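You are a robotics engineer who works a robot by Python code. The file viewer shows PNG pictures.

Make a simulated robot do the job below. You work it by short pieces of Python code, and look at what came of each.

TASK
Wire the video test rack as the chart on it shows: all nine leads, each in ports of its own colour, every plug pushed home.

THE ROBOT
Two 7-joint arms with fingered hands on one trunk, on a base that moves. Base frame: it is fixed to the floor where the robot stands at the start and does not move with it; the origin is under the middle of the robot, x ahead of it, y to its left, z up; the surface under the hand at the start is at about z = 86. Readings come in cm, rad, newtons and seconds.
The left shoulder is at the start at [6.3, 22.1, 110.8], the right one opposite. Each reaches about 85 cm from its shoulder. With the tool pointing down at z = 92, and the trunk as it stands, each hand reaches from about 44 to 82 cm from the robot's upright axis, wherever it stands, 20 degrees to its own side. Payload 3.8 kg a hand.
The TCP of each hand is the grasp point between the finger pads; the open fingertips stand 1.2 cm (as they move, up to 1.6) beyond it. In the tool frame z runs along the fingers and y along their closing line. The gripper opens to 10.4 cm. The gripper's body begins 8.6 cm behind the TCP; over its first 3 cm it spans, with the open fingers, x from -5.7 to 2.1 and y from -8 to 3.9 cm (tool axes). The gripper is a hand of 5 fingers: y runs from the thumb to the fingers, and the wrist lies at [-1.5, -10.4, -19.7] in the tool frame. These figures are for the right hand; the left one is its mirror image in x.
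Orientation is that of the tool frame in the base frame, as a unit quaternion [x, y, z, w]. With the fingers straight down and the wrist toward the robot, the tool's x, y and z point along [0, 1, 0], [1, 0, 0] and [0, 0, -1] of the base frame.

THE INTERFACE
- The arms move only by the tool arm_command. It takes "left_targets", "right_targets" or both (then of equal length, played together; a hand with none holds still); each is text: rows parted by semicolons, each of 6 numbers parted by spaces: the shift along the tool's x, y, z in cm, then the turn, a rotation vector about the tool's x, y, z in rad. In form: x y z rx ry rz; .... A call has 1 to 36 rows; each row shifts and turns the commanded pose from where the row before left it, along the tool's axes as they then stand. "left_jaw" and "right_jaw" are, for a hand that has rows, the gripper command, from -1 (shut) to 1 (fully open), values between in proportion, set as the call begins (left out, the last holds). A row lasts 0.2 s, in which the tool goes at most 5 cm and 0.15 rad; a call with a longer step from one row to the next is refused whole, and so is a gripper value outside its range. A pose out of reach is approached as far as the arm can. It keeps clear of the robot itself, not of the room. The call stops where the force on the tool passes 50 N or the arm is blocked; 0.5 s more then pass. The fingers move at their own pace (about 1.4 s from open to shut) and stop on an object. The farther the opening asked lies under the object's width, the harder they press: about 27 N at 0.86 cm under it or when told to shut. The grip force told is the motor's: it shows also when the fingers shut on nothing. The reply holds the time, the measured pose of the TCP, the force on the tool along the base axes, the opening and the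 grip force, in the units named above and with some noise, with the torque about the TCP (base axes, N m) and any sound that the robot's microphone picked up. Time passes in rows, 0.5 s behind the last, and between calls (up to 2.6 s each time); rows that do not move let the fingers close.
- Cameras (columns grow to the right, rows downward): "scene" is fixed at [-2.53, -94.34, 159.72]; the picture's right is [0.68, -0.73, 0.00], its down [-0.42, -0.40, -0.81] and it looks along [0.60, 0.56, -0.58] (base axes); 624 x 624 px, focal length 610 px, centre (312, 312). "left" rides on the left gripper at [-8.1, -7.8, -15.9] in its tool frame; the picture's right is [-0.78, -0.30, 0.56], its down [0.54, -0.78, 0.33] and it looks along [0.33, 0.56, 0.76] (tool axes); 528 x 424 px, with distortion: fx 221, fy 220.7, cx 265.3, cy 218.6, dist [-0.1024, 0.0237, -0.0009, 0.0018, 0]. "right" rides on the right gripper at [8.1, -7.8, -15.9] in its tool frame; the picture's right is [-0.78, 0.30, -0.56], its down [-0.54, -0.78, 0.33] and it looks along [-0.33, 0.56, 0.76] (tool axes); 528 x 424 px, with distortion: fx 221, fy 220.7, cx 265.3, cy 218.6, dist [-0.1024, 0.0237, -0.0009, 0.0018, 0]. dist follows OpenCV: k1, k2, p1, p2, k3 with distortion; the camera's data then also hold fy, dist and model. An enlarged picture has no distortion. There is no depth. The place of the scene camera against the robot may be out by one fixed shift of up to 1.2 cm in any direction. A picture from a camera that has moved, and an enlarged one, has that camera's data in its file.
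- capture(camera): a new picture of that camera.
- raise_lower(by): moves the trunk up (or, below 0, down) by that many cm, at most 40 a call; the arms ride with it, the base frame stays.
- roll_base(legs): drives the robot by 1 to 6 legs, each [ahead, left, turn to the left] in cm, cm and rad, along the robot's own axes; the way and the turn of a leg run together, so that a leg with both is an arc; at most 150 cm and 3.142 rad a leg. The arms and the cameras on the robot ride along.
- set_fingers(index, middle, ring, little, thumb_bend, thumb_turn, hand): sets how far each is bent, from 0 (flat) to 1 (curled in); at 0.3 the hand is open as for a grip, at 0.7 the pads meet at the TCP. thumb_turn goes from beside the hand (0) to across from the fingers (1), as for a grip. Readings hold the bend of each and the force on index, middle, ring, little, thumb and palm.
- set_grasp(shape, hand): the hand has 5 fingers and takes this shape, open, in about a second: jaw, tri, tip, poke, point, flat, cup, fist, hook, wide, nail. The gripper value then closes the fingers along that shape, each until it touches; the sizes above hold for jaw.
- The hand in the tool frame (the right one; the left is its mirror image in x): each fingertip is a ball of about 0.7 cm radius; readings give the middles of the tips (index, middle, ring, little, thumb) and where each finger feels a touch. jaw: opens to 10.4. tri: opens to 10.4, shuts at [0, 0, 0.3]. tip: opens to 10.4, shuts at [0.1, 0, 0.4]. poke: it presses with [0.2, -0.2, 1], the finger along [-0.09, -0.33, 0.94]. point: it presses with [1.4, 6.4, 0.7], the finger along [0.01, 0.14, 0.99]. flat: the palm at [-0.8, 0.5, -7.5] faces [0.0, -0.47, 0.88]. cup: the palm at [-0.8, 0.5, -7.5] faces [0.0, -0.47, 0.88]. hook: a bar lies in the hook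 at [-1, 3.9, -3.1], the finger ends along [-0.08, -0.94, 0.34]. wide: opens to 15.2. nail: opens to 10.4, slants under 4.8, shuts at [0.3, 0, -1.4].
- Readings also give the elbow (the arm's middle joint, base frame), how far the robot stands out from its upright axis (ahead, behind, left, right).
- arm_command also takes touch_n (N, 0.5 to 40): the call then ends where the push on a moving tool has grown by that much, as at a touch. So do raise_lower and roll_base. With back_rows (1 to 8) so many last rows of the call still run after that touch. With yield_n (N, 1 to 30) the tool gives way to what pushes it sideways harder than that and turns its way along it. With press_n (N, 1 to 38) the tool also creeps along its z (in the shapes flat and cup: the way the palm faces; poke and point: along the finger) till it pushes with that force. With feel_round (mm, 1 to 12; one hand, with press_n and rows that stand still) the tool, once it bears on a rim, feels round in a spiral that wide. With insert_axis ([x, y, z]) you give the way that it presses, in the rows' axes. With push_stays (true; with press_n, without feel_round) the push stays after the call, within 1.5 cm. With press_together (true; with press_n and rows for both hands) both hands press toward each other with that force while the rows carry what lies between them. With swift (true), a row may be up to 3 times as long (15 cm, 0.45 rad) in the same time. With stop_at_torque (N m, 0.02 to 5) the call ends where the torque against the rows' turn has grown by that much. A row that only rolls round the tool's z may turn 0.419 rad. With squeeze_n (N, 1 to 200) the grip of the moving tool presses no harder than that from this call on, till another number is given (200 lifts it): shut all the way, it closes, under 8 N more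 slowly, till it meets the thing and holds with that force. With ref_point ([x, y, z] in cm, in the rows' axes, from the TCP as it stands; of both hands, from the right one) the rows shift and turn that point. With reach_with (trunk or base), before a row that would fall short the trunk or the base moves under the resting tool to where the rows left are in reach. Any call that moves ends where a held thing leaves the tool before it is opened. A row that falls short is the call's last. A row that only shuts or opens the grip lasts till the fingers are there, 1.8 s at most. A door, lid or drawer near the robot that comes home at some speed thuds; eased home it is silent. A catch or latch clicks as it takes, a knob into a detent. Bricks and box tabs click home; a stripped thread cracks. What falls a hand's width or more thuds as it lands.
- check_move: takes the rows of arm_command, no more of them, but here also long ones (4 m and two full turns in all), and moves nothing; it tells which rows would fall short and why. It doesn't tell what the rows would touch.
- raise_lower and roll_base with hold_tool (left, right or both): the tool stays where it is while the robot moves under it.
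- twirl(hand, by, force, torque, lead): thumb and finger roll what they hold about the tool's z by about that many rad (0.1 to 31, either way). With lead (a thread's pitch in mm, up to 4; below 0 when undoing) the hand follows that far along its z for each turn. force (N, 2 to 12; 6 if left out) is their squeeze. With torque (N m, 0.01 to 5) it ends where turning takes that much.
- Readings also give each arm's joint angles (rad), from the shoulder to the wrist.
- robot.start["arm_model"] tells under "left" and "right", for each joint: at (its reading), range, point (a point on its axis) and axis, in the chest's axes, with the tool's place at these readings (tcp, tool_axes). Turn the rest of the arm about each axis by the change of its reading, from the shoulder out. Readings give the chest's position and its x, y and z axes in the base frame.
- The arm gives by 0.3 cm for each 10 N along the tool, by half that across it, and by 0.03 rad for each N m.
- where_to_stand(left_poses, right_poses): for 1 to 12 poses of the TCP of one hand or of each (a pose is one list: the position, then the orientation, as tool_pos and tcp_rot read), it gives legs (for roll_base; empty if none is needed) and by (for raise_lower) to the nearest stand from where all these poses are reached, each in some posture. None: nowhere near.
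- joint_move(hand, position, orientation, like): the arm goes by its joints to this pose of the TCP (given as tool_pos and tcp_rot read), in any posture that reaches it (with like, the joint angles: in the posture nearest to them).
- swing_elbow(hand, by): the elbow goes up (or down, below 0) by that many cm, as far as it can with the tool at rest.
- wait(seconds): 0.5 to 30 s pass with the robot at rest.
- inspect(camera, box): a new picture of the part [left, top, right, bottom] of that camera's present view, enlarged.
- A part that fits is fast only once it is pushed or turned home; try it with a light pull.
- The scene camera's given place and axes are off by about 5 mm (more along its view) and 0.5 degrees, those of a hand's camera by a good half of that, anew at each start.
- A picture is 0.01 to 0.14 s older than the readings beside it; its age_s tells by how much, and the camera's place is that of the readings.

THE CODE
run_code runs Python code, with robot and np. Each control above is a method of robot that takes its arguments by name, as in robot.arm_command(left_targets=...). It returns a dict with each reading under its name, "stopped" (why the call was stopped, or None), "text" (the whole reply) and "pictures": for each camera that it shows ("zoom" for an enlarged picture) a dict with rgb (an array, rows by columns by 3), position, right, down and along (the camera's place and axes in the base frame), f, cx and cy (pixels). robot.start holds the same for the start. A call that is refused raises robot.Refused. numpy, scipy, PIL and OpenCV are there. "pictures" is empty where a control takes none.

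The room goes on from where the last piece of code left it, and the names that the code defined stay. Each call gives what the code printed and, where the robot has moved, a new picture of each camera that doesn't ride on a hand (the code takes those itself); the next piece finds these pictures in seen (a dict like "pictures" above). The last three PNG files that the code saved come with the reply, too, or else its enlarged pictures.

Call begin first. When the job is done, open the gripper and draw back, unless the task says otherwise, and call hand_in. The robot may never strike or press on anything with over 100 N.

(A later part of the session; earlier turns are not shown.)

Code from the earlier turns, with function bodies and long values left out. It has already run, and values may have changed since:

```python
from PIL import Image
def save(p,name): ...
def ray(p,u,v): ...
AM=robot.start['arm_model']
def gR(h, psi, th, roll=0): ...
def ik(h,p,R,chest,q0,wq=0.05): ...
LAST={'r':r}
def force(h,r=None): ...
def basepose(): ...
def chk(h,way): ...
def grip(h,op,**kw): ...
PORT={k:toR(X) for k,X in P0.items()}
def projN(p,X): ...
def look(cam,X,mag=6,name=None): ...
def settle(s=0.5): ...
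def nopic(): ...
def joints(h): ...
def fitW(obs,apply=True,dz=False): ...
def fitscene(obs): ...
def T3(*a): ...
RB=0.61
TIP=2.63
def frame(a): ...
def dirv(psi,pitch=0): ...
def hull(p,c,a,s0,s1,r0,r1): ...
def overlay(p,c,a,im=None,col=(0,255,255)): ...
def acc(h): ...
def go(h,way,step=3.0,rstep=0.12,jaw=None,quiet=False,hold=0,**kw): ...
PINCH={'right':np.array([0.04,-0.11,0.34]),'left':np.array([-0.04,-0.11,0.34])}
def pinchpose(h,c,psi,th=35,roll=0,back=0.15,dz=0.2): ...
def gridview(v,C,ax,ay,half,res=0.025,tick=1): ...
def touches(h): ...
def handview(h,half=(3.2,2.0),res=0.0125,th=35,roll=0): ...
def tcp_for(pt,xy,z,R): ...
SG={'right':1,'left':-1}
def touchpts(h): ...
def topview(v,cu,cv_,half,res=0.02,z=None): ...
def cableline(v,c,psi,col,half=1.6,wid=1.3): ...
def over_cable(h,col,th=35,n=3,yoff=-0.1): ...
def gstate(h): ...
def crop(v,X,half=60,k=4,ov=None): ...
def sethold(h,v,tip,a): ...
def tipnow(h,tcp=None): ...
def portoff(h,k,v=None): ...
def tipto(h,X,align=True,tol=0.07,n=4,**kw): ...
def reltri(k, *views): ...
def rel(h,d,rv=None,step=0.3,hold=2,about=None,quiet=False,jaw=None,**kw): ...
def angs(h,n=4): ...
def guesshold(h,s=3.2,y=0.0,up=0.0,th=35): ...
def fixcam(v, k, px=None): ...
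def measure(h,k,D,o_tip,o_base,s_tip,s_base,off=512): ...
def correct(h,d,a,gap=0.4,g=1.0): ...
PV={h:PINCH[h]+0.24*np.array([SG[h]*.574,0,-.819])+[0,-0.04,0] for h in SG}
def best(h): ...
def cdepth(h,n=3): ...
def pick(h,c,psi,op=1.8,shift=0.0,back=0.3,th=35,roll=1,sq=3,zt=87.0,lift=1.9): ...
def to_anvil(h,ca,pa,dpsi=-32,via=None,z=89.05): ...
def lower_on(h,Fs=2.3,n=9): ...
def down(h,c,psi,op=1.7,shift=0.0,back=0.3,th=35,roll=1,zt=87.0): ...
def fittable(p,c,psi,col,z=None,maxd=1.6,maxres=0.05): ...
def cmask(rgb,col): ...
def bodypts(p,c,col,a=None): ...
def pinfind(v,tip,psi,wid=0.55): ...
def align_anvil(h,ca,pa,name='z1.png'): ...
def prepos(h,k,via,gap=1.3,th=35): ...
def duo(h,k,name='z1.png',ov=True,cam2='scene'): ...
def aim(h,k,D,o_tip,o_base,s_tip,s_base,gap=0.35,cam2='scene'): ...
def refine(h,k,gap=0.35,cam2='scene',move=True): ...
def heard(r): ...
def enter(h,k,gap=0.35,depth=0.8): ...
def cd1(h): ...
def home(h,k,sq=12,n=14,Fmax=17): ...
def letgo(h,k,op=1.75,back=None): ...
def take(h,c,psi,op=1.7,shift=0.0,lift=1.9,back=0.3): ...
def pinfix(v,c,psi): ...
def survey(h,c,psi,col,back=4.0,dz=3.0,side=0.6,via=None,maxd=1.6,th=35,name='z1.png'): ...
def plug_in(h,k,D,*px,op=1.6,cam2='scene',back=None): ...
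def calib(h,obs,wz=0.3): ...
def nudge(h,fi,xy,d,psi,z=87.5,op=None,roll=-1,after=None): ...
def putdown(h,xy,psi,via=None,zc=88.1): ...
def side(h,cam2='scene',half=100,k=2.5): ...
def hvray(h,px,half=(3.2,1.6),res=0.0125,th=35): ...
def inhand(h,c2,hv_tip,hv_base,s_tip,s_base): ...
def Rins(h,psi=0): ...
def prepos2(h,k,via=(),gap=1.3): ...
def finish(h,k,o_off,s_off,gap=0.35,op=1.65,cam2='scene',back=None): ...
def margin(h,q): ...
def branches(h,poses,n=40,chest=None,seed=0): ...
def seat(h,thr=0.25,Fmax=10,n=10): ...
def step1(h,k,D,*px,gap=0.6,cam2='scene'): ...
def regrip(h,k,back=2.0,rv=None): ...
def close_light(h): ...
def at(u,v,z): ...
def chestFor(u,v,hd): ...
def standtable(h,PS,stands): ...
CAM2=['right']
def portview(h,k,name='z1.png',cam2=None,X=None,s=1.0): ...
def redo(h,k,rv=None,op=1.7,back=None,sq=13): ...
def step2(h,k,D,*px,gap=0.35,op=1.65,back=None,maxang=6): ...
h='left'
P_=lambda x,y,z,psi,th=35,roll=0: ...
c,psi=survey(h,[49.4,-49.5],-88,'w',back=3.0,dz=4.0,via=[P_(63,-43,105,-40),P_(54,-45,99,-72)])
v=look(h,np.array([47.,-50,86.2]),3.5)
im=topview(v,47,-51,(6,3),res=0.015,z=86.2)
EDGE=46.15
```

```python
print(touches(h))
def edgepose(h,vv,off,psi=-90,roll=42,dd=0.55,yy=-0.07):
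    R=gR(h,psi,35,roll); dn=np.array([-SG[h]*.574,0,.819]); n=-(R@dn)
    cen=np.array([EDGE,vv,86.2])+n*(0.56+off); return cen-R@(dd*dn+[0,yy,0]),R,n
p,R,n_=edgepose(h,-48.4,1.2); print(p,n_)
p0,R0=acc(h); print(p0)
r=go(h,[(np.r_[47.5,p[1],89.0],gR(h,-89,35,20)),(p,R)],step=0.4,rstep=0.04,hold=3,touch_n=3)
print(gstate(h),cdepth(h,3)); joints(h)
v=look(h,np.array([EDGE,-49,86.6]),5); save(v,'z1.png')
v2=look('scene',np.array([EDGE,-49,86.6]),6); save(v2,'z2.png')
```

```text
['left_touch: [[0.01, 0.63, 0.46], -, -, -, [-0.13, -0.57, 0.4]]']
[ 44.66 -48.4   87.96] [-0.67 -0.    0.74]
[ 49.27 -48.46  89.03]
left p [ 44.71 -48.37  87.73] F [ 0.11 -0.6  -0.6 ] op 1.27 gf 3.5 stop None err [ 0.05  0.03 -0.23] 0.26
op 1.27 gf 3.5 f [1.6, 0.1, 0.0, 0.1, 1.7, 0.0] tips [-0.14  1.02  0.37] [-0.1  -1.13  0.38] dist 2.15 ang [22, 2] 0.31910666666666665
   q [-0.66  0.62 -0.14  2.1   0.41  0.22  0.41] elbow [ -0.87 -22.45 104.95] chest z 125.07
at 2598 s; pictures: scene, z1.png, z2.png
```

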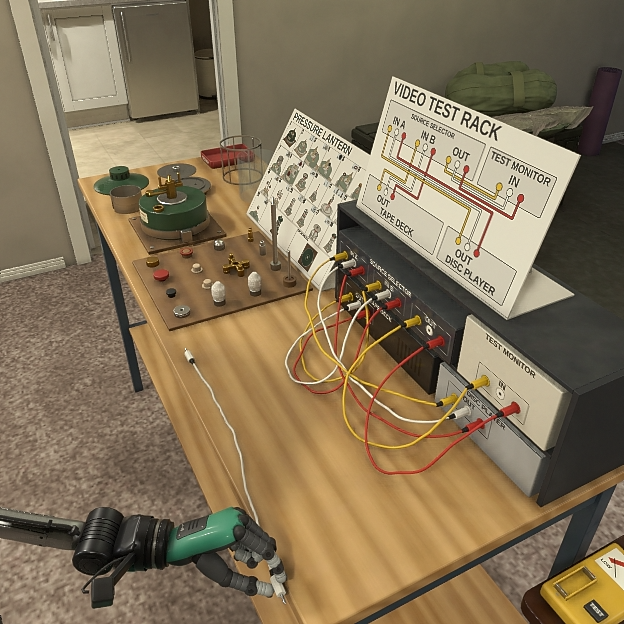

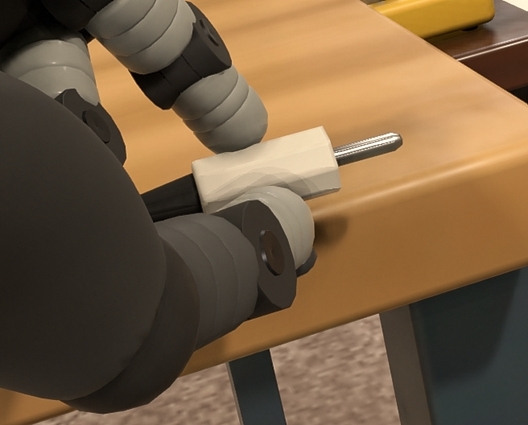

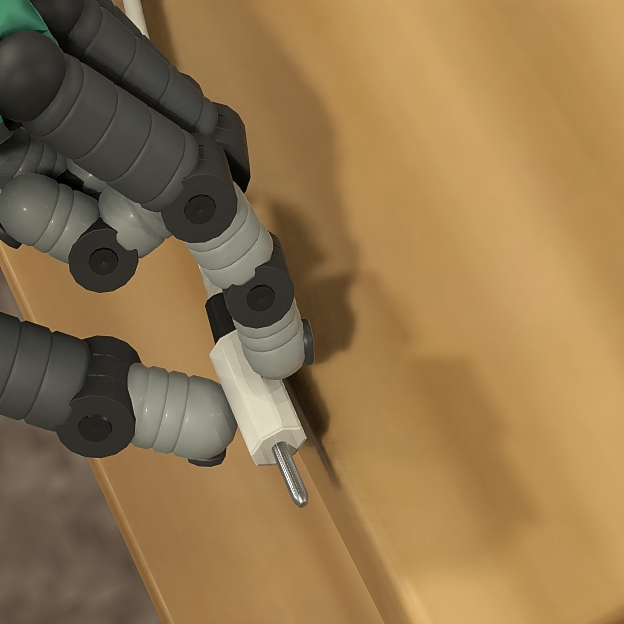

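```python
pb,_=best(h); print('best',pb,'target',p)
rel(h,(p-pb)-0.5*n_,step=0.2,hold=3,quiet=True)
F0=force(h); print(F0)
for i in range(14):
    r=rel(h,-0.1*n_,step=0.1,hold=5,quiet=True); F=force(h); print(i,np.round(F@n_,2),F,r[h+'_finger forces'],cd1(h))
    if F@n_>2.0 or r['stopped']: break
print(best(h)[0]-p, gstate(h),touches(h))
v=look(h,np.array([EDGE,-49,86.6]),6); save(v,'z1.png')
v2=look('scene',np.array([EDGE,-49,86.6]),6); save(v2,'z2.png')
```

```text
best [ 44.76 -48.38  87.78] target [ 44.66 -48.4   87.96]
[-0.56 -0.52 -1.3 ]
0 0.27 [-0.07  0.19  0.3 ] [1.6, 0.0, 0.0, 0.1, 1.7, 0.1] 0.30338
1 0.5 [-0.3  -0.64  0.4 ] [1.6, 0.0, 0.1, 0.1, 1.6, 0.1] 0.310345
2 -0.54 [ 0.59  0.42 -0.2 ] [1.6, 0.0, 0.0, 0.0, 1.6, 0.0] 0.327565
3 -0.56 [ 0.28 -1.39 -0.5 ] [1.7, 0.0, 0.0, 0.0, 1.7, 0.0] 0.336595
4 0.81 [-0.54  0.02  0.6 ] [1.6, 0.0, 0.0, 0.0, 1.8, 0.0] 0.34271999999999997
5 0.61 [-0.24 -0.51  0.6 ] [1.6, 0.0, 0.1, 0.0, 1.7, 0.0] 0.31937499999999996
6 -0.83 [ 1.46 -0.22  0.2 ] [1.6, 0.1, 0.0, 0.0, 1.7, 0.0] 0.29928499999999997
7 -0.21 [-0.02 -0.54 -0.3 ] [1.6, 0.1, 0.0, 0.0, 1.8, 0.1] 0.33208
8 0.27 [-0.73  0.27 -0.3 ] [1.6, 0.0, 0.0, 0.0, 1.8, 0.0] 0.314055
9 0.02 [ 1.08 -0.04  1.  ] [1.9, 0.1, 0.0, 0.0, 1.7, 0.1] 0.36197
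10 2.21 [-1.3   0.07  1.8 ] [2.7, 0.0, 0.1, 0.0, 1.9, 0.0] 0.354585
[ 1.04 -0.04 -1.09] op 1.28 gf 3.1 f [2.7, 0.0, 0.1, 0.0, 1.9, 0.0] tips [-0.14  1.02  0.37] [-0.2  -1.09  0.26] dist 2.11 ang [20, 25] ['left_touch: [[-0.06, 0.58, 0.52], -, -, -, [-0.06, -0.62, 0.43]]']
at 2616 s; pictures: scene, z1.png, z2.png
```

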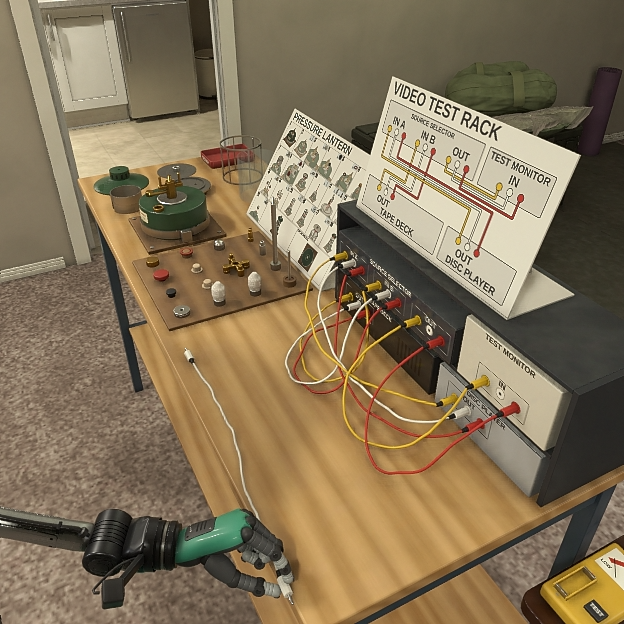

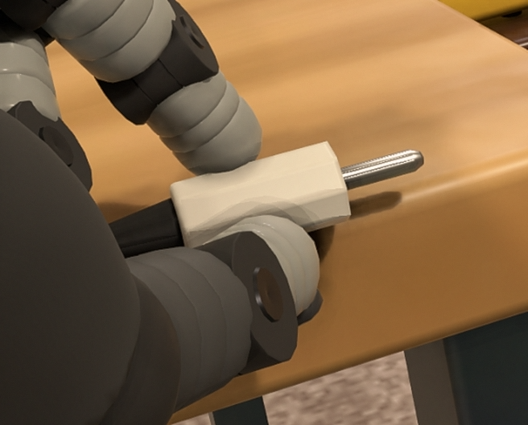

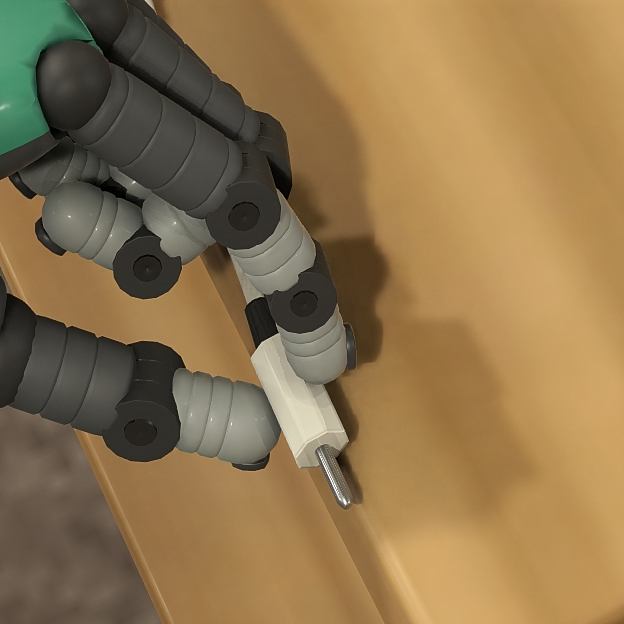

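```python
for i in range(7):
    r=rel(h,-0.08*n_,step=0.08,hold=5,quiet=True); F=force(h); cd=cdepth(h,3); print(i,np.round(F@n_,2),F,cd,gstate(h))
    if cd is None or cd<0.25 or F@n_>8 or r['stopped']: break
v=look(h,np.array([EDGE,-49,86.6]),6); save(v,'z1.png')
r=rel(h,1.2*n_,step=0.2,hold=2,quiet=True); cd=cdepth(h,4); print(' seated',gstate(h),cd)
v=look(h,np.array([EDGE,-49,86.6])+1.2*n_,6); save(v,'z2.png')
v2=look('scene',np.array([EDGE,-49,86.6]),6); save(v2,'z3.png')
```

```text
0 2.86 [-0.72 -0.36  3.2 ] 0.3701483333333333 op 1.14 gf 3.1 f [2.9, 0.1, 0.0, 0.0, 2.4, 0.1] tips [-0.14  1.02  0.37] [-0.31 -1.2   0.32] dist 2.23 ang [23, 29]
1 2.4 [-1.25 -0.66  2.1 ] 0.39772833333333335 op 1.14 gf 3.3 f [3.0, 0.0, 0.0, 0.0, 2.4, 0.0] tips [-0.14  1.02  0.37] [-0.31 -1.2   0.32] dist 2.23 ang [23, 24]
2 2.05 [-0.06 -0.13  2.7 ] 0.29302 op 1.15 gf 3.3 f [3.6, 0.0, 0.0, 0.0, 1.6, 0.0] tips [-0.06  1.22  0.41] [-0.08 -1.21  0.25] dist 2.44 ang [0, 11]
3 2.51 [-0.31 -0.32  3.1 ] 0.27606833333333336 op 1.15 gf 2.8 f [3.2, 0.1, 0.0, 0.1, 1.9, 0.0] tips [-0.06  1.22  0.41] [-0.08 -1.21  0.25] dist 2.44 ang [-5, 7]
4 3.35 [-0.79 -0.18  3.8 ] 0.299005 op 1.15 gf 2.3 f [3.9, 0.0, 0.0, 0.1, 1.5, 0.0] tips [-0.06  1.22  0.41] [-0.08 -1.21  0.25] dist 2.44 ang [-4, 5]
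5 2.28 [-0.19 -0.07  2.9 ] 0.17627166666666666 op 1.14 gf 3.0 f [3.5, 0.0, 0.1, 0.1, 1.5, 0.0] tips [-0.09  1.34  0.34] [-0.08 -1.21  0.25] dist 2.55 ang [0, 0]
 seated op 1.11 gf 3.3 f [2.2, 0.0, 0.0, 0.0, 2.2, 0.0] tips [-0.1   1.15  0.41] [-0.11 -1.26  0.32] dist 2.41 ang [9, 7] 0.26590375
at 2638 s; pictures: scene, z1.png, z2.png, z3.png
```

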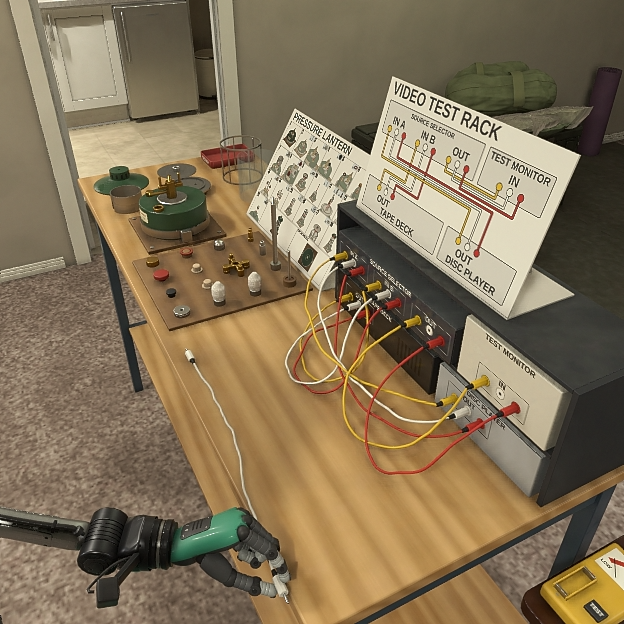

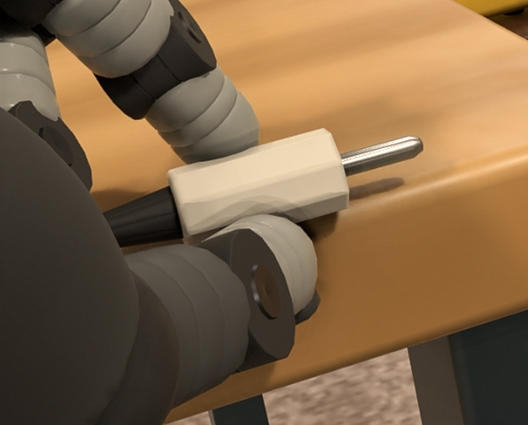

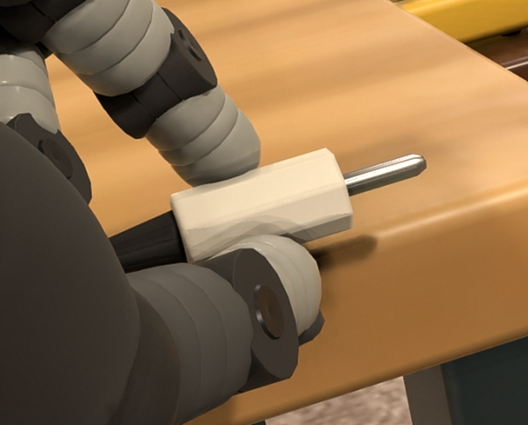

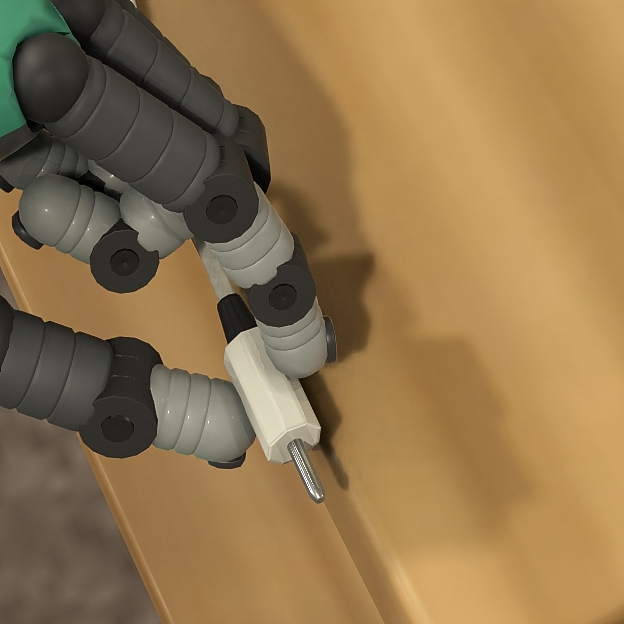

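```python
rel(h,-1.0*n_,step=0.2,hold=3,quiet=True)
for i in range(5):
    r=rel(h,-0.08*n_,step=0.08,hold=5,quiet=True); F=force(h); cd=cdepth(h,3); print(i,np.round(F@n_,2),F,cd,gstate(h))
    if cd is None or cd<0.16 or F@n_>8 or r['stopped']: break
r=rel(h,1.3*n_,step=0.2,hold=2,quiet=True); cd=cdepth(h,4); print(' seated',gstate(h),cd)
v=look(h,np.array([EDGE,-49,86.6])+1.2*n_,6); save(v,'z2.png')
```

```text
0 2.8 [-1.74 -0.2   2.2 ] 0.18558166666666667 op 1.20 gf 2.6 f [3.1, 0.0, 0.1, 0.1, 2.5, 0.0] tips [-0.1   1.15  0.41] [-0.13 -1.28  0.27] dist 2.43 ang [-14, 4]
1 2.83 [-1.67 -1.56  2.3 ] 0.17164 op 1.08 gf 2.8 f [3.2, 0.0, 0.1, 0.1, 1.6, 0.0] tips [-0.11  1.21  0.38] [ 0.04 -1.26  0.27] dist 2.48 ang [2, -3]
2 1.25 [ 0.47 -1.    2.1 ] 0.13845999999999997 op 1.23 gf 3.0 f [2.9, 0.1, 0.1, 0.0, 1.5, 0.0] tips [-0.11  1.21  0.38] [-0.1  -1.17  0.23] dist 2.38 ang [-8, 0]
 seated op 1.23 gf 2.9 f [2.1, 0.1, 0.0, 0.0, 2.2, 0.0] tips [-0.16  1.14  0.41] [-0.08 -1.27  0.18] dist 2.42 ang [-16, 2] 0.07699125
at 2653 s; pictures: scene, z2.png
```

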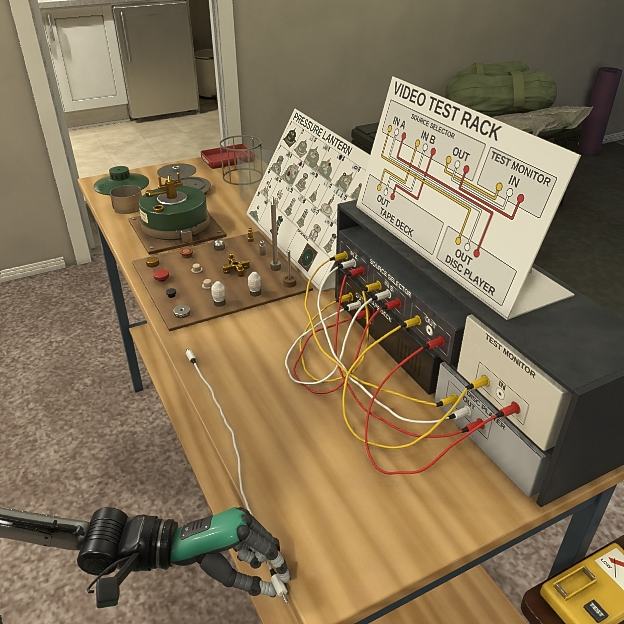

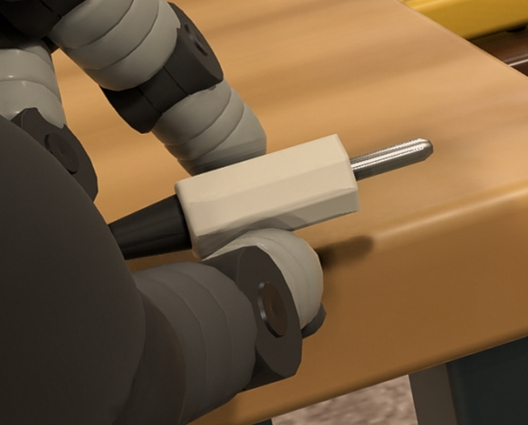

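```python
r=go(h,[(np.r_[47.5,-48.2,88.9],gR(h,-89,35,25)),(np.r_[51.5,-47.8,88.4],gR(h,-86,35,0))],step=0.4,rstep=0.04,hold=3,touch_n=3)
print(gstate(h),cdepth(h,4),touches(h)); im0=handview(h,half=(3.2,1.6))
grip(h,0.3,squeeze_n=6); settle(0.6); print(gstate(h),cdepth(h,4),touches(h)); im1=handview(h,half=(3.2,1.6))
Image.fromarray(np.hstack([im0,im1])).save('z1.png')
v2=look('scene',acc(h)[0],6); save(v2,'z2.png')
```

```text
left p [ 51.42 -47.94  88.39] F [ 0.27 -0.75 -0.7 ] op 1.23 gf 3.1 stop None err [-0.08 -0.14 -0.01] 0.24
op 1.23 gf 3.1 f [2.0, 0.1, 0.0, 0.0, 2.1, 0.1] tips [-0.16  1.14  0.41] [-0.08 -1.27  0.18] dist 2.42 ang [-14, -5] 0.05516875 ['left_touch: [[-0.2, 0.48, 0.19], -, -, -, [-0.09, -0.62, 0.21]]']
op 1.23 gf 2.9 f [2.0, 0.1, 0.0, 0.1, 2.1, 0.1] tips [-0.16  1.14  0.41] [-0.08 -1.27  0.18] dist 2.42 ang [-15, -2] 0.08138375 ['left_touch: [[-0.18, 0.61, 0.23], -, -, -, [-0.12, -0.53, 0.29]]']
at 2664 s; pictures: scene, z1.png, z2.png
```

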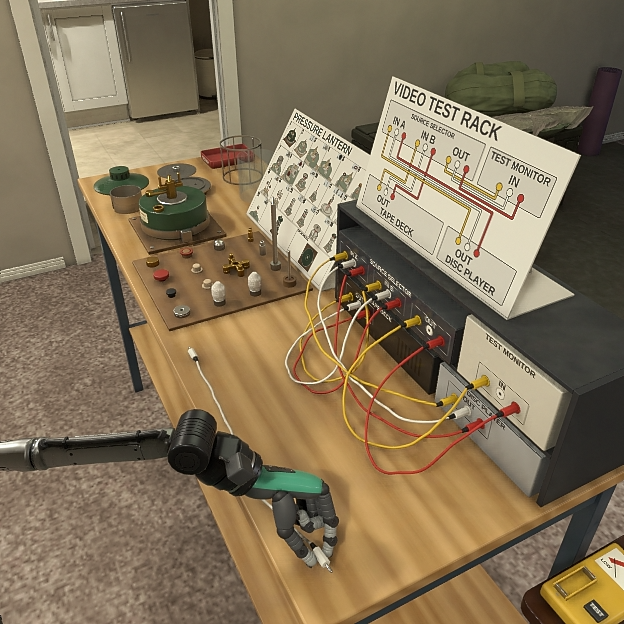

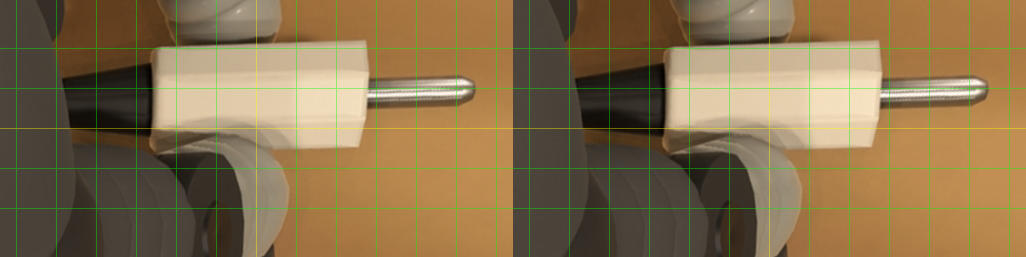

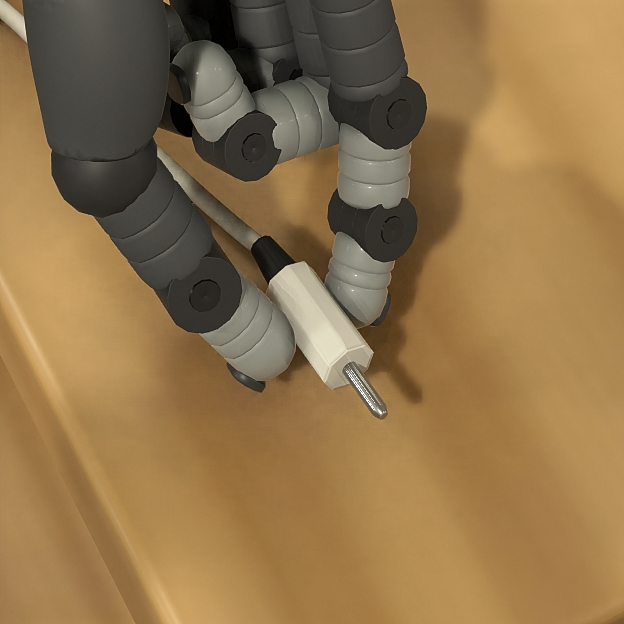

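```python
r=grip(h,0,squeeze_n=8); print(r['text'][-600:]); settle(0.8); print(gstate(h),cdepth(h,4),touches(h)); im1=handview(h,half=(3.2,1.6))
Image.fromarray(np.hstack([im0,im1])).save('z1.png')
v2=look('scene',acc(h)[0],6); save(v2,'z2.png')
```

```text
orces: [0.0, 0.0, 0.1, 0.0, 0.0, 0.1]
right_fingertips: [[-0.03, 1.55, 0.44], [-0.84, -0.47, -4.67], [-2.46, -0.7, -5.45], [-3.56, -0.86, -6.27], [-0.01, -1.66, 0.28]]
right_joint angles: [-0.216, 0.862, 0.759, 2.323, 1.066, -1.445, 1.026]
right_elbow: [-31.88, -103.65, 107.74]
left joints allow a turn about the tool's z of: [3.491, -1.396]
trunk travel left (down, up): [-32.3, 13.4]
robot x, y, heading: [-13.66, -62.41, -0.404]
stands out: [46.4, 38.3, 47.9, 52.7]
chest position: [-15.14, -61.37, 125.1]
chest axes: [[0.9171, -0.3956, -0.0494], [0.3961, 0.9182, 0.0], [0.0453, -0.0196, 0.9988]]
op 0.97 gf 3.7 f [3.1, 0.1, 0.1, 0.0, 3.2, 0.0] tips [-0.16  1.14  0.41] [-0.07 -1.21  0.32] dist 2.35 ang [-8, -12] 0.10800999999999998 ['left_touch: [[-0.21, 0.57, 0.27], -, -, -, [-0.09, -0.51, 0.17]]']
at 2667 s; pictures: scene, z1.png, z2.png
```

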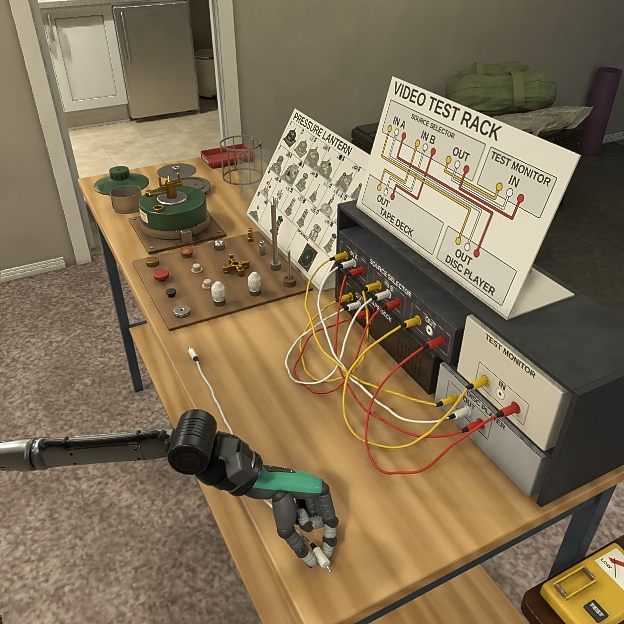

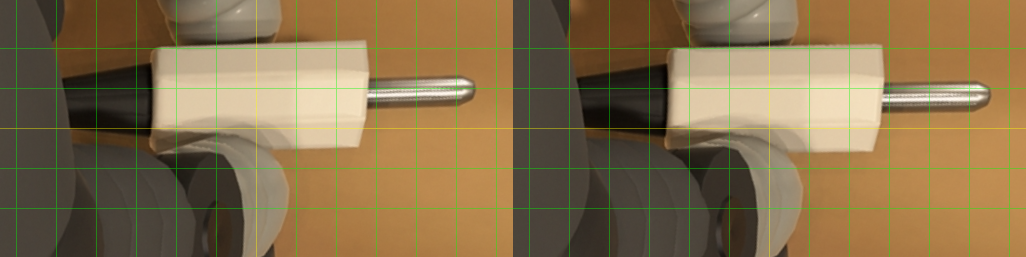

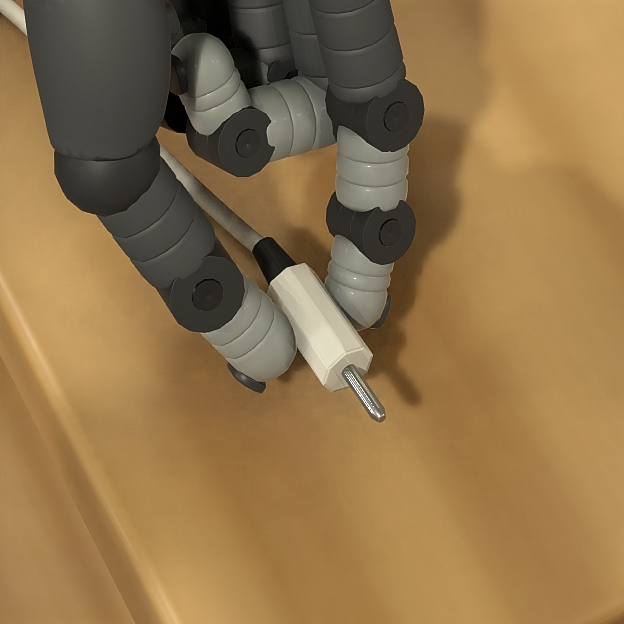

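```python
r=grip(h,0,squeeze_n=13); settle(1.5); print(gstate(h),cdepth(h,4),touches(h)); im1=handview(h,half=(3.2,1.6))
settle(2); print(gstate(h),cdepth(h,4),touches(h)); im2=handview(h,half=(3.2,1.6))
Image.fromarray(np.hstack([im1,im2])).save('z1.png')
v2=look('scene',acc(h)[0],6); save(v2,'z2.png')
```

```text
op 0.99 gf 6.1 f [5.1, 0.1, 0.0, 0.0, 5.1, 0.1] tips [-0.12  1.03  0.25] [-0.1  -1.23  0.29] dist 2.26 ang [-2, -14] 0.10203374999999998 ['left_touch: [[-0.25, 0.63, 0.29], -, -, -, [-0.21, -0.76, 0.21]]']
op 0.99 gf 5.6 f [5.1, 0.0, 0.0, 0.1, 5.1, 0.0] tips [-0.12  1.03  0.25] [-0.1  -1.23  0.29] dist 2.26 ang [-8, -17] 0.083615 ['left_touch: [[-0.2, 0.59, 0.29], -, -, -, [-0.22, -0.71, 0.19]]']
at 2675 s; pictures: scene, z1.png, z2.png
```

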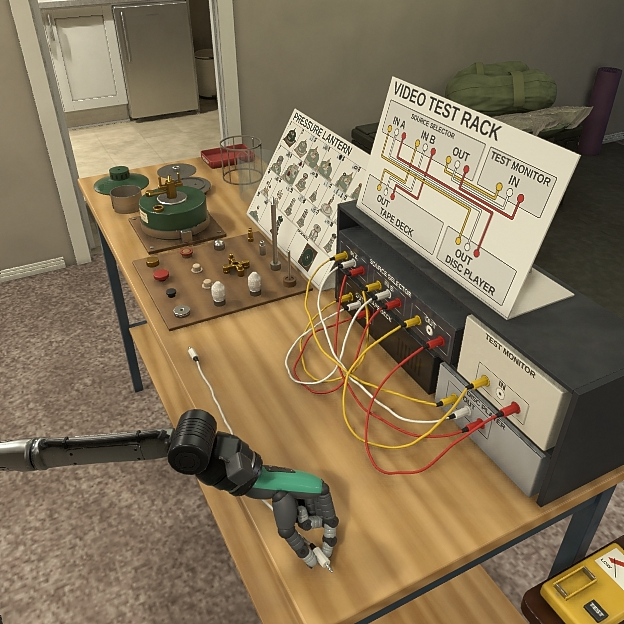

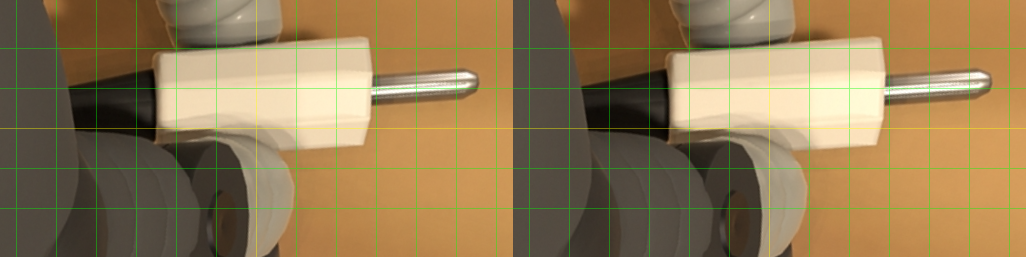

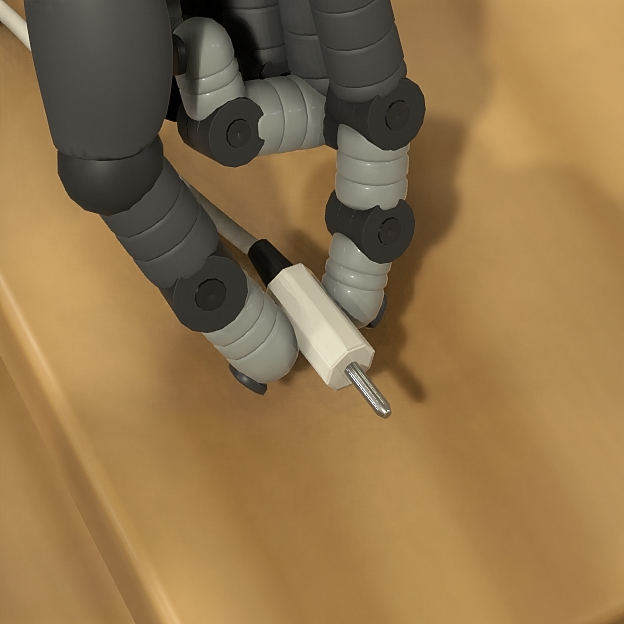

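```python
grip(h,0.3,squeeze_n=6); settle(0.6); print(gstate(h),cdepth(h,3))
```

```text
op 0.86 gf 3.1 f [3.0, 0.1, 0.0, 0.1, 3.0, 0.0] tips [-0.11  1.14  0.37] [-0.1  -1.23  0.29] dist 2.37 ang [-2, -4] 0.17546666666666666
at 2678 s; pictures: scene
```

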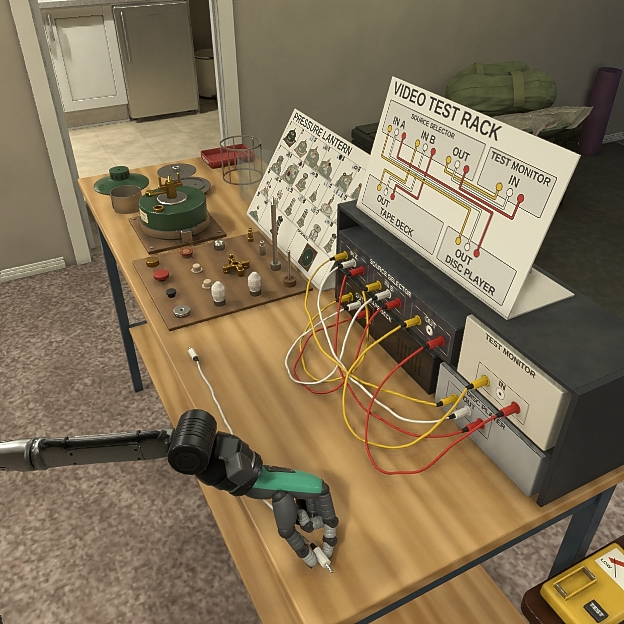

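```python
print(basepose())
R38=gR(h,0,38)
PS={'here':acc(h),'mid':P_(65,-43,102,-38),'Mw':(PORT['Mw']-[1.7,0,0],R38)}
standtable(h,PS,[(8.3,-63.3,-2.7),(8.3,-63.3,-12),(8.3,-63.3,-20),(11,-63.3,-12)])
for st in [(8.3,-63.3,-2.7),(8.3,-63.3,-12),(8.3,-63.3,-20)]:
    q,e=ik(h,*PS['Mw'],chestFor(*st),np.array([0.3,0.5,-0.1,1.2,0.1,-1.3,1.0])); print(st,q,e)
print(chk(h,[P_(56,-44,98,-62),P_(65,-43,102,-38),P_(73,-43,101.5,-12),PS['Mw']]))
print(AM[h]['range'])
```

```text
(np.float64(7.975657593427424), np.float64(-62.517532714022025), np.float64(-3.402776081709784))
(8.3, -63.3, -2.7) here 0.40/j4 | mid 0.49/j4 | Mw 0.45/j2
(8.3, -63.3, -12) here 0.30/j4 | mid 0.35/j4 | Mw 0.48/j6
(8.3, -63.3, -20) here 0.23/j4 | mid 0.24/j4 | Mw 0.42/j6
(11, -63.3, -12) here 0.23/j4 | mid 0.25/j4 | Mw 0.41/j6
(8.3, -63.3, -2.7) [ 1.04 -0.02 -0.38  0.79 -0.52 -1.41  2.13] 0.0004987975015198263
(8.3, -63.3, -12) [ 0.85  0.16 -0.25  1.11 -0.53 -1.52  2.06] 0.0002877460997646447
(8.3, -63.3, -20) [ 0.71  0.29 -0.13  1.31 -0.52 -1.59  2.02] 0.00022363524448100182
every row is in reach
left fingertips at the last pose, as now bent (base frame): [[63.2, -68.4, 98.8], [58.7, -68.2, 102.7], [57.0, -67.9, 102.3], [55.7, -67.5, 102.0], [62.4, -70.5, 98.9]]
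[[-1.15192, 2.96706], [-0.40143, 2.56563], [-2.56563, 2.56563], [0.03491, 2.51327], [-2.86234, 2.86234], [-2.00713, 2.00713], [-3.00197, 3.00197]]
at 2678 s; pictures: scene
```

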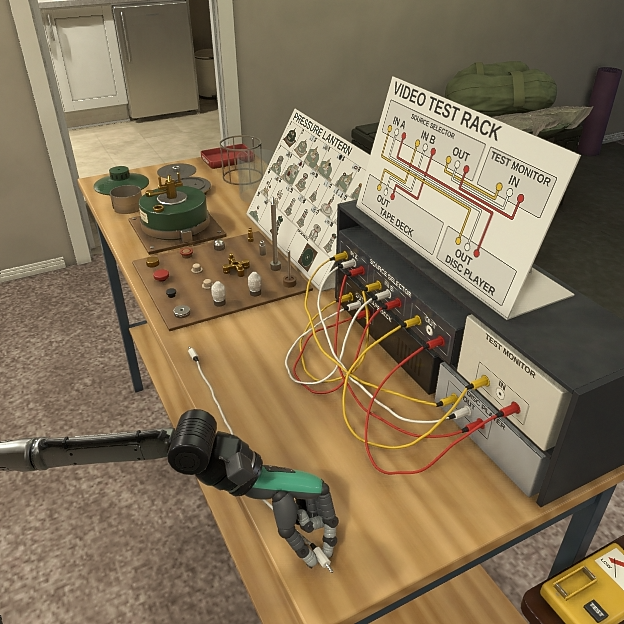

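```python
r=go(h,[P_(52.5,-46.5,92,-80),P_(56,-44,98,-62),P_(65,-43,103,-38),P_(73,-43,102,-12)],step=0.7,rstep=0.05,hold=2); print(gstate(h),cdepth(h,2)); joints(h)
PR=lambda x,y,z,psi,th=35,roll=0:(np.array([x,y,z],float),gR('right',psi,th,roll))
print(acc('right')[0]); wayR=[PR(44,-104,112,50),PR(56,-84,104,75),PR(65.4,-74.3,95.2,100,40)]
print(chk('right',wayR))
```

```text
left p [ 72.95 -43.06 101.89] F [-0.67  0.4   0.1 ] op 0.86 gf 3.4 stop None err [-0.05 -0.06 -0.11] 0.37
op 0.86 gf 3.4 f [2.9, 0.0, 0.1, 0.0, 2.9, 0.0] tips [-0.11  1.14  0.37] [-0.1  -1.23  0.29] dist 2.37 ang [-11, -5] 0.17192000000000002
   q [ 0.71  0.19 -0.4   1.54 -0.34 -1.66  1.83] elbow [ 31.74 -37.23 104.12] chest z 125.11
[  46.34 -102.24  113.04]
every row is in reach
right fingertips at the last pose, as now bent (base frame): [[38.0, -92.8, 94.9], [35.4, -96.4, 98.2], [34.8, -98.1, 97.8], [34.4, -99.3, 97.6], [34.7, -92.3, 95.0]]
at 2689 s; pictures: scene
```

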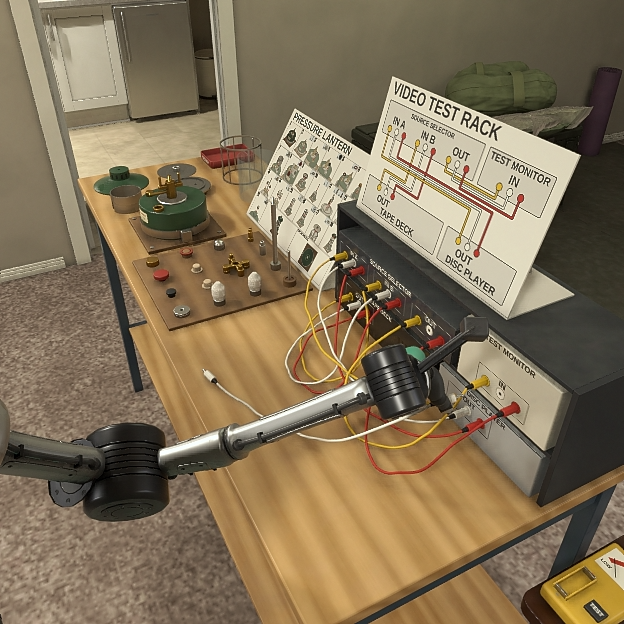

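```python
r=go('right',wayR,step=2.0,rstep=0.1,hold=2)
k='Mw'; CAM2[0]='right'
prepos(h,k,via=[],gap=1.6,th=38); joints(h)
D=duo(h,k,cam2='right')
```

```text
right p [ 65.32 -74.33  95.08] F [ 0.24 -0.66  0.2 ] op 1.59 gf 0.1 stop None err [-0.08 -0.03 -0.12] 0.26
left p [ 79.02 -42.89  99.02] F [-0.68 -0.77  0.4 ] op 0.86 gf 3.1 stop None err [ 0.15  0.15 -0.04] 0.18
op 0.86 gf 3.1 f [3.0, 0.0, 0.1, 0.1, 2.9, 0.0] tips [-0.11  1.14  0.37] [-0.1  -1.23  0.29] dist 2.37 ang [-10, 6]
   q [ 0.93  0.07 -0.47  1.03 -0.44 -1.53  2.14] elbow [ 35.76 -40.92 108.47] chest z 125.22
at 2697 s; pictures: scene, z1.png
```

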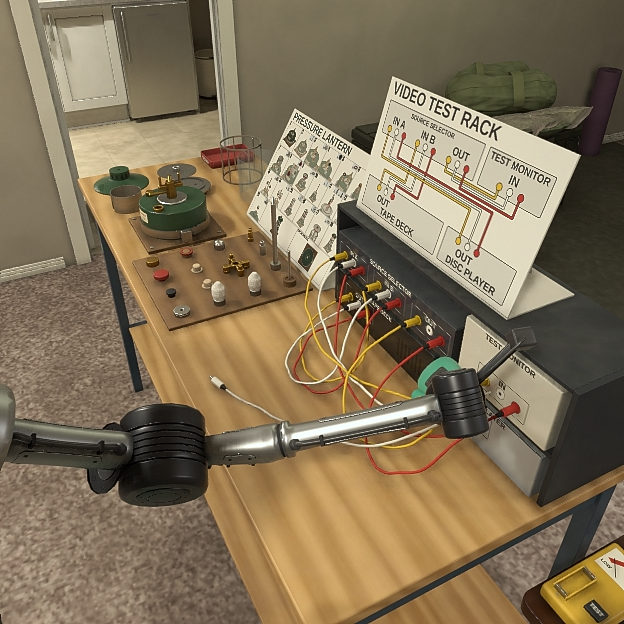

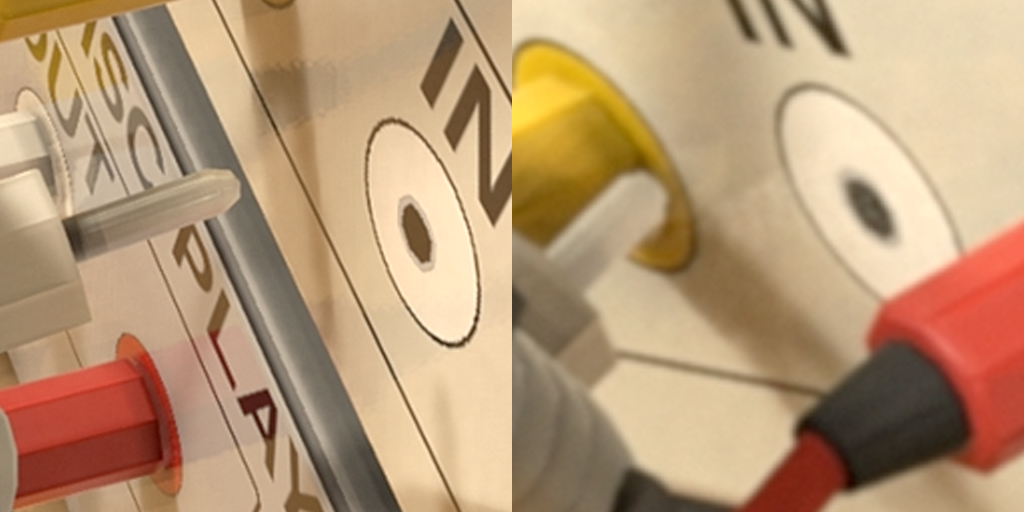

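```python
D=step1(h,k,D,(240,184),(70,240),(660,182),(562,270),cam2='right')
```

```text
port weak left 0.66
  port weak right 0.4
tip-hole [-1.53  0.46  0.55] miss 0.12 yaw -0.9 pitch 10.4 camfix [0. 0. 0.] [0. 0. 0.]
in tool (array([-2.91,  0.15,  1.38]), array([-0.89, -0.02,  0.46]))
   [ 79.9  -43.3   99.12] F [ 0.35 -0.09 -0.5 ] 2.9 2.8
op 0.86 gf 2.8 f [2.9, 0.0, 0.0, 0.0, 2.8, 0.1] tips [-0.11  1.14  0.37] [-0.1  -1.23  0.29] dist 2.37 ang [-7, -1]
   q [ 1.11 -0.01 -0.44  0.72 -0.39 -1.55  2.05] elbow [ 38.24 -43.54 113.04] chest z 125.22
at 2699 s; pictures: scene, z1.png
```

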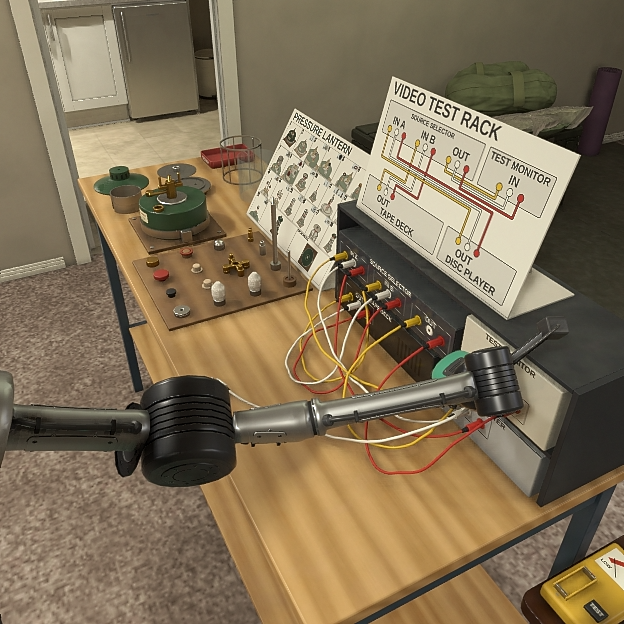

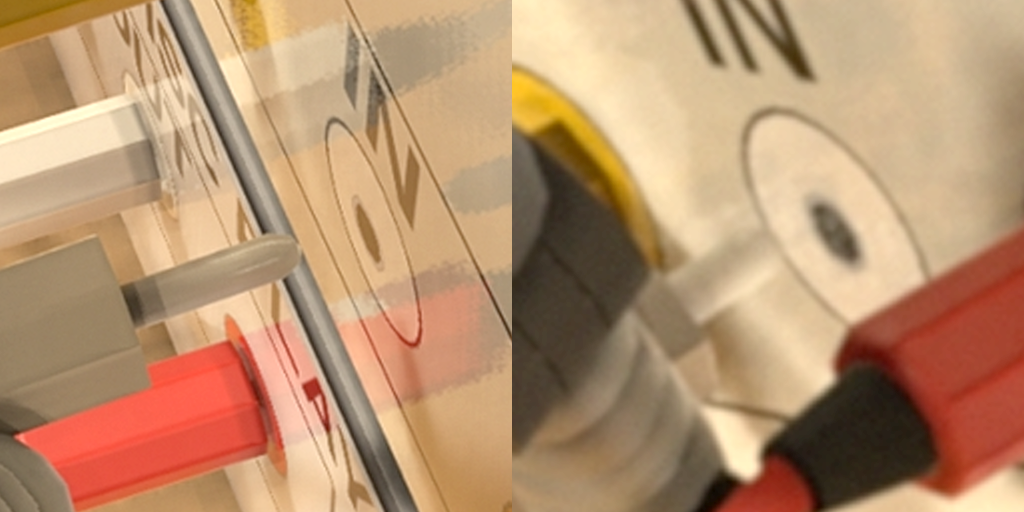

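```python
ims=[look('right',PORT[k]-[0.8,0,0],6) for i in range(4)]
cs=[crop(v,PORT[k]-[0.8,0,0],40,12) for v in ims]
A=np.mean([c['rgb'].astype(float) for c in cs],0)
B=A[...,2]-0.75*A[...,0]; B=np.clip((B-np.percentile(B,5))/(np.percentile(B,99)-np.percentile(B,5)),0,1)*255
Image.fromarray(np.hstack([A,np.dstack([B]*3)]).astype(np.uint8)).save('z2.png'); print(A.shape)
```

```text
(960, 960, 3)
at 2699 s; pictures: z2.png
```

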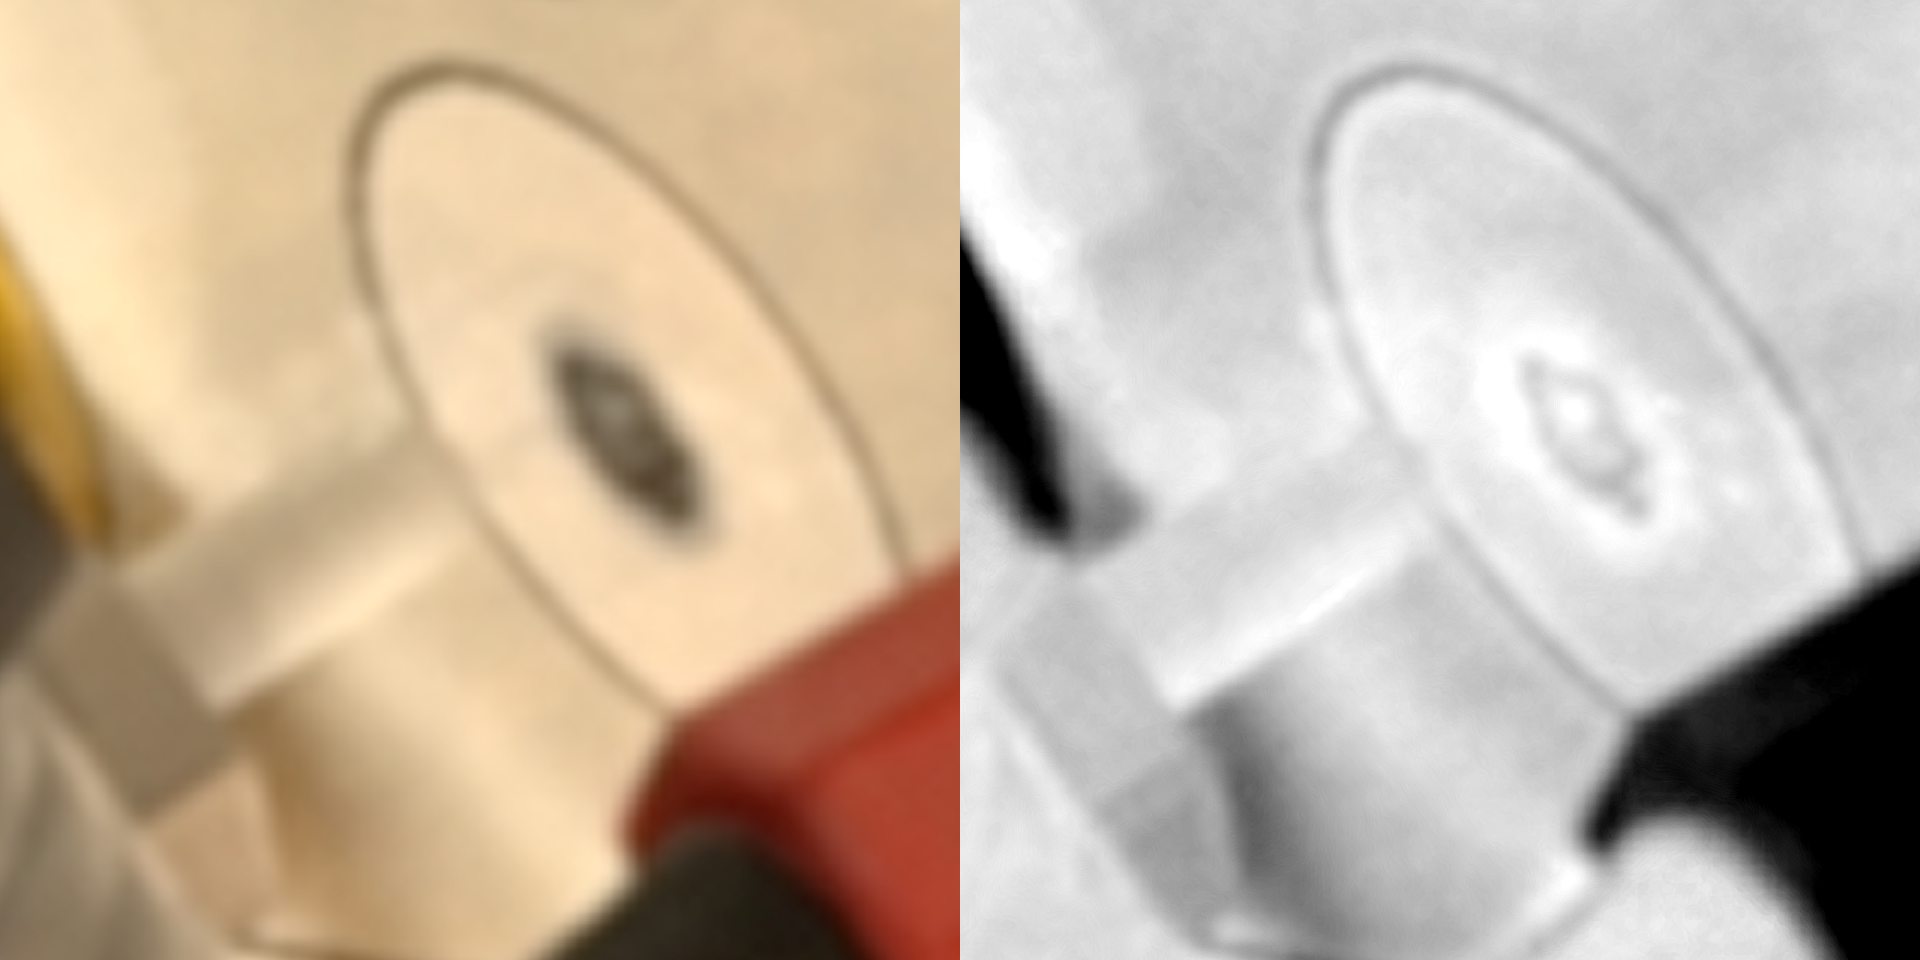

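```python
d=reltri(k,(D[0],(370,233),(300,250)),(D[1],(0,0),(-57,9)))
a=np.cross(np.cross(ray(D[0],300,250)[1],ray(D[0],128,305)[1]),np.cross(ray(cs[0],455,465)[1],ray(cs[0],165,650)[1])); a/=np.linalg.norm(a); a*=np.sign(a[0]); print('axis',a,np.degrees(np.arctan2(a[1],a[0])),np.degrees(np.arcsin(a[2])))
print('hole px predicted',projN(D[0],PORT[k]),projN(D[1],PORT[k])+[512,0], 'tip by pose',tipnow(h)[0]-PORT[k])
```

```text
tip-hole [-0.56 -0.02  0.14] res [ 0.01  0.   -0.01  0.  ]
axis [ 1.   -0.04  0.06] -2.1841773158384816 3.6006661853762374
hole px predicted [379.92 215.4 ] [858.62 207.41] tip by pose [-0.75 -0.   -0.01]
at 2699 s; pictures: none, as the robot has not moved
```

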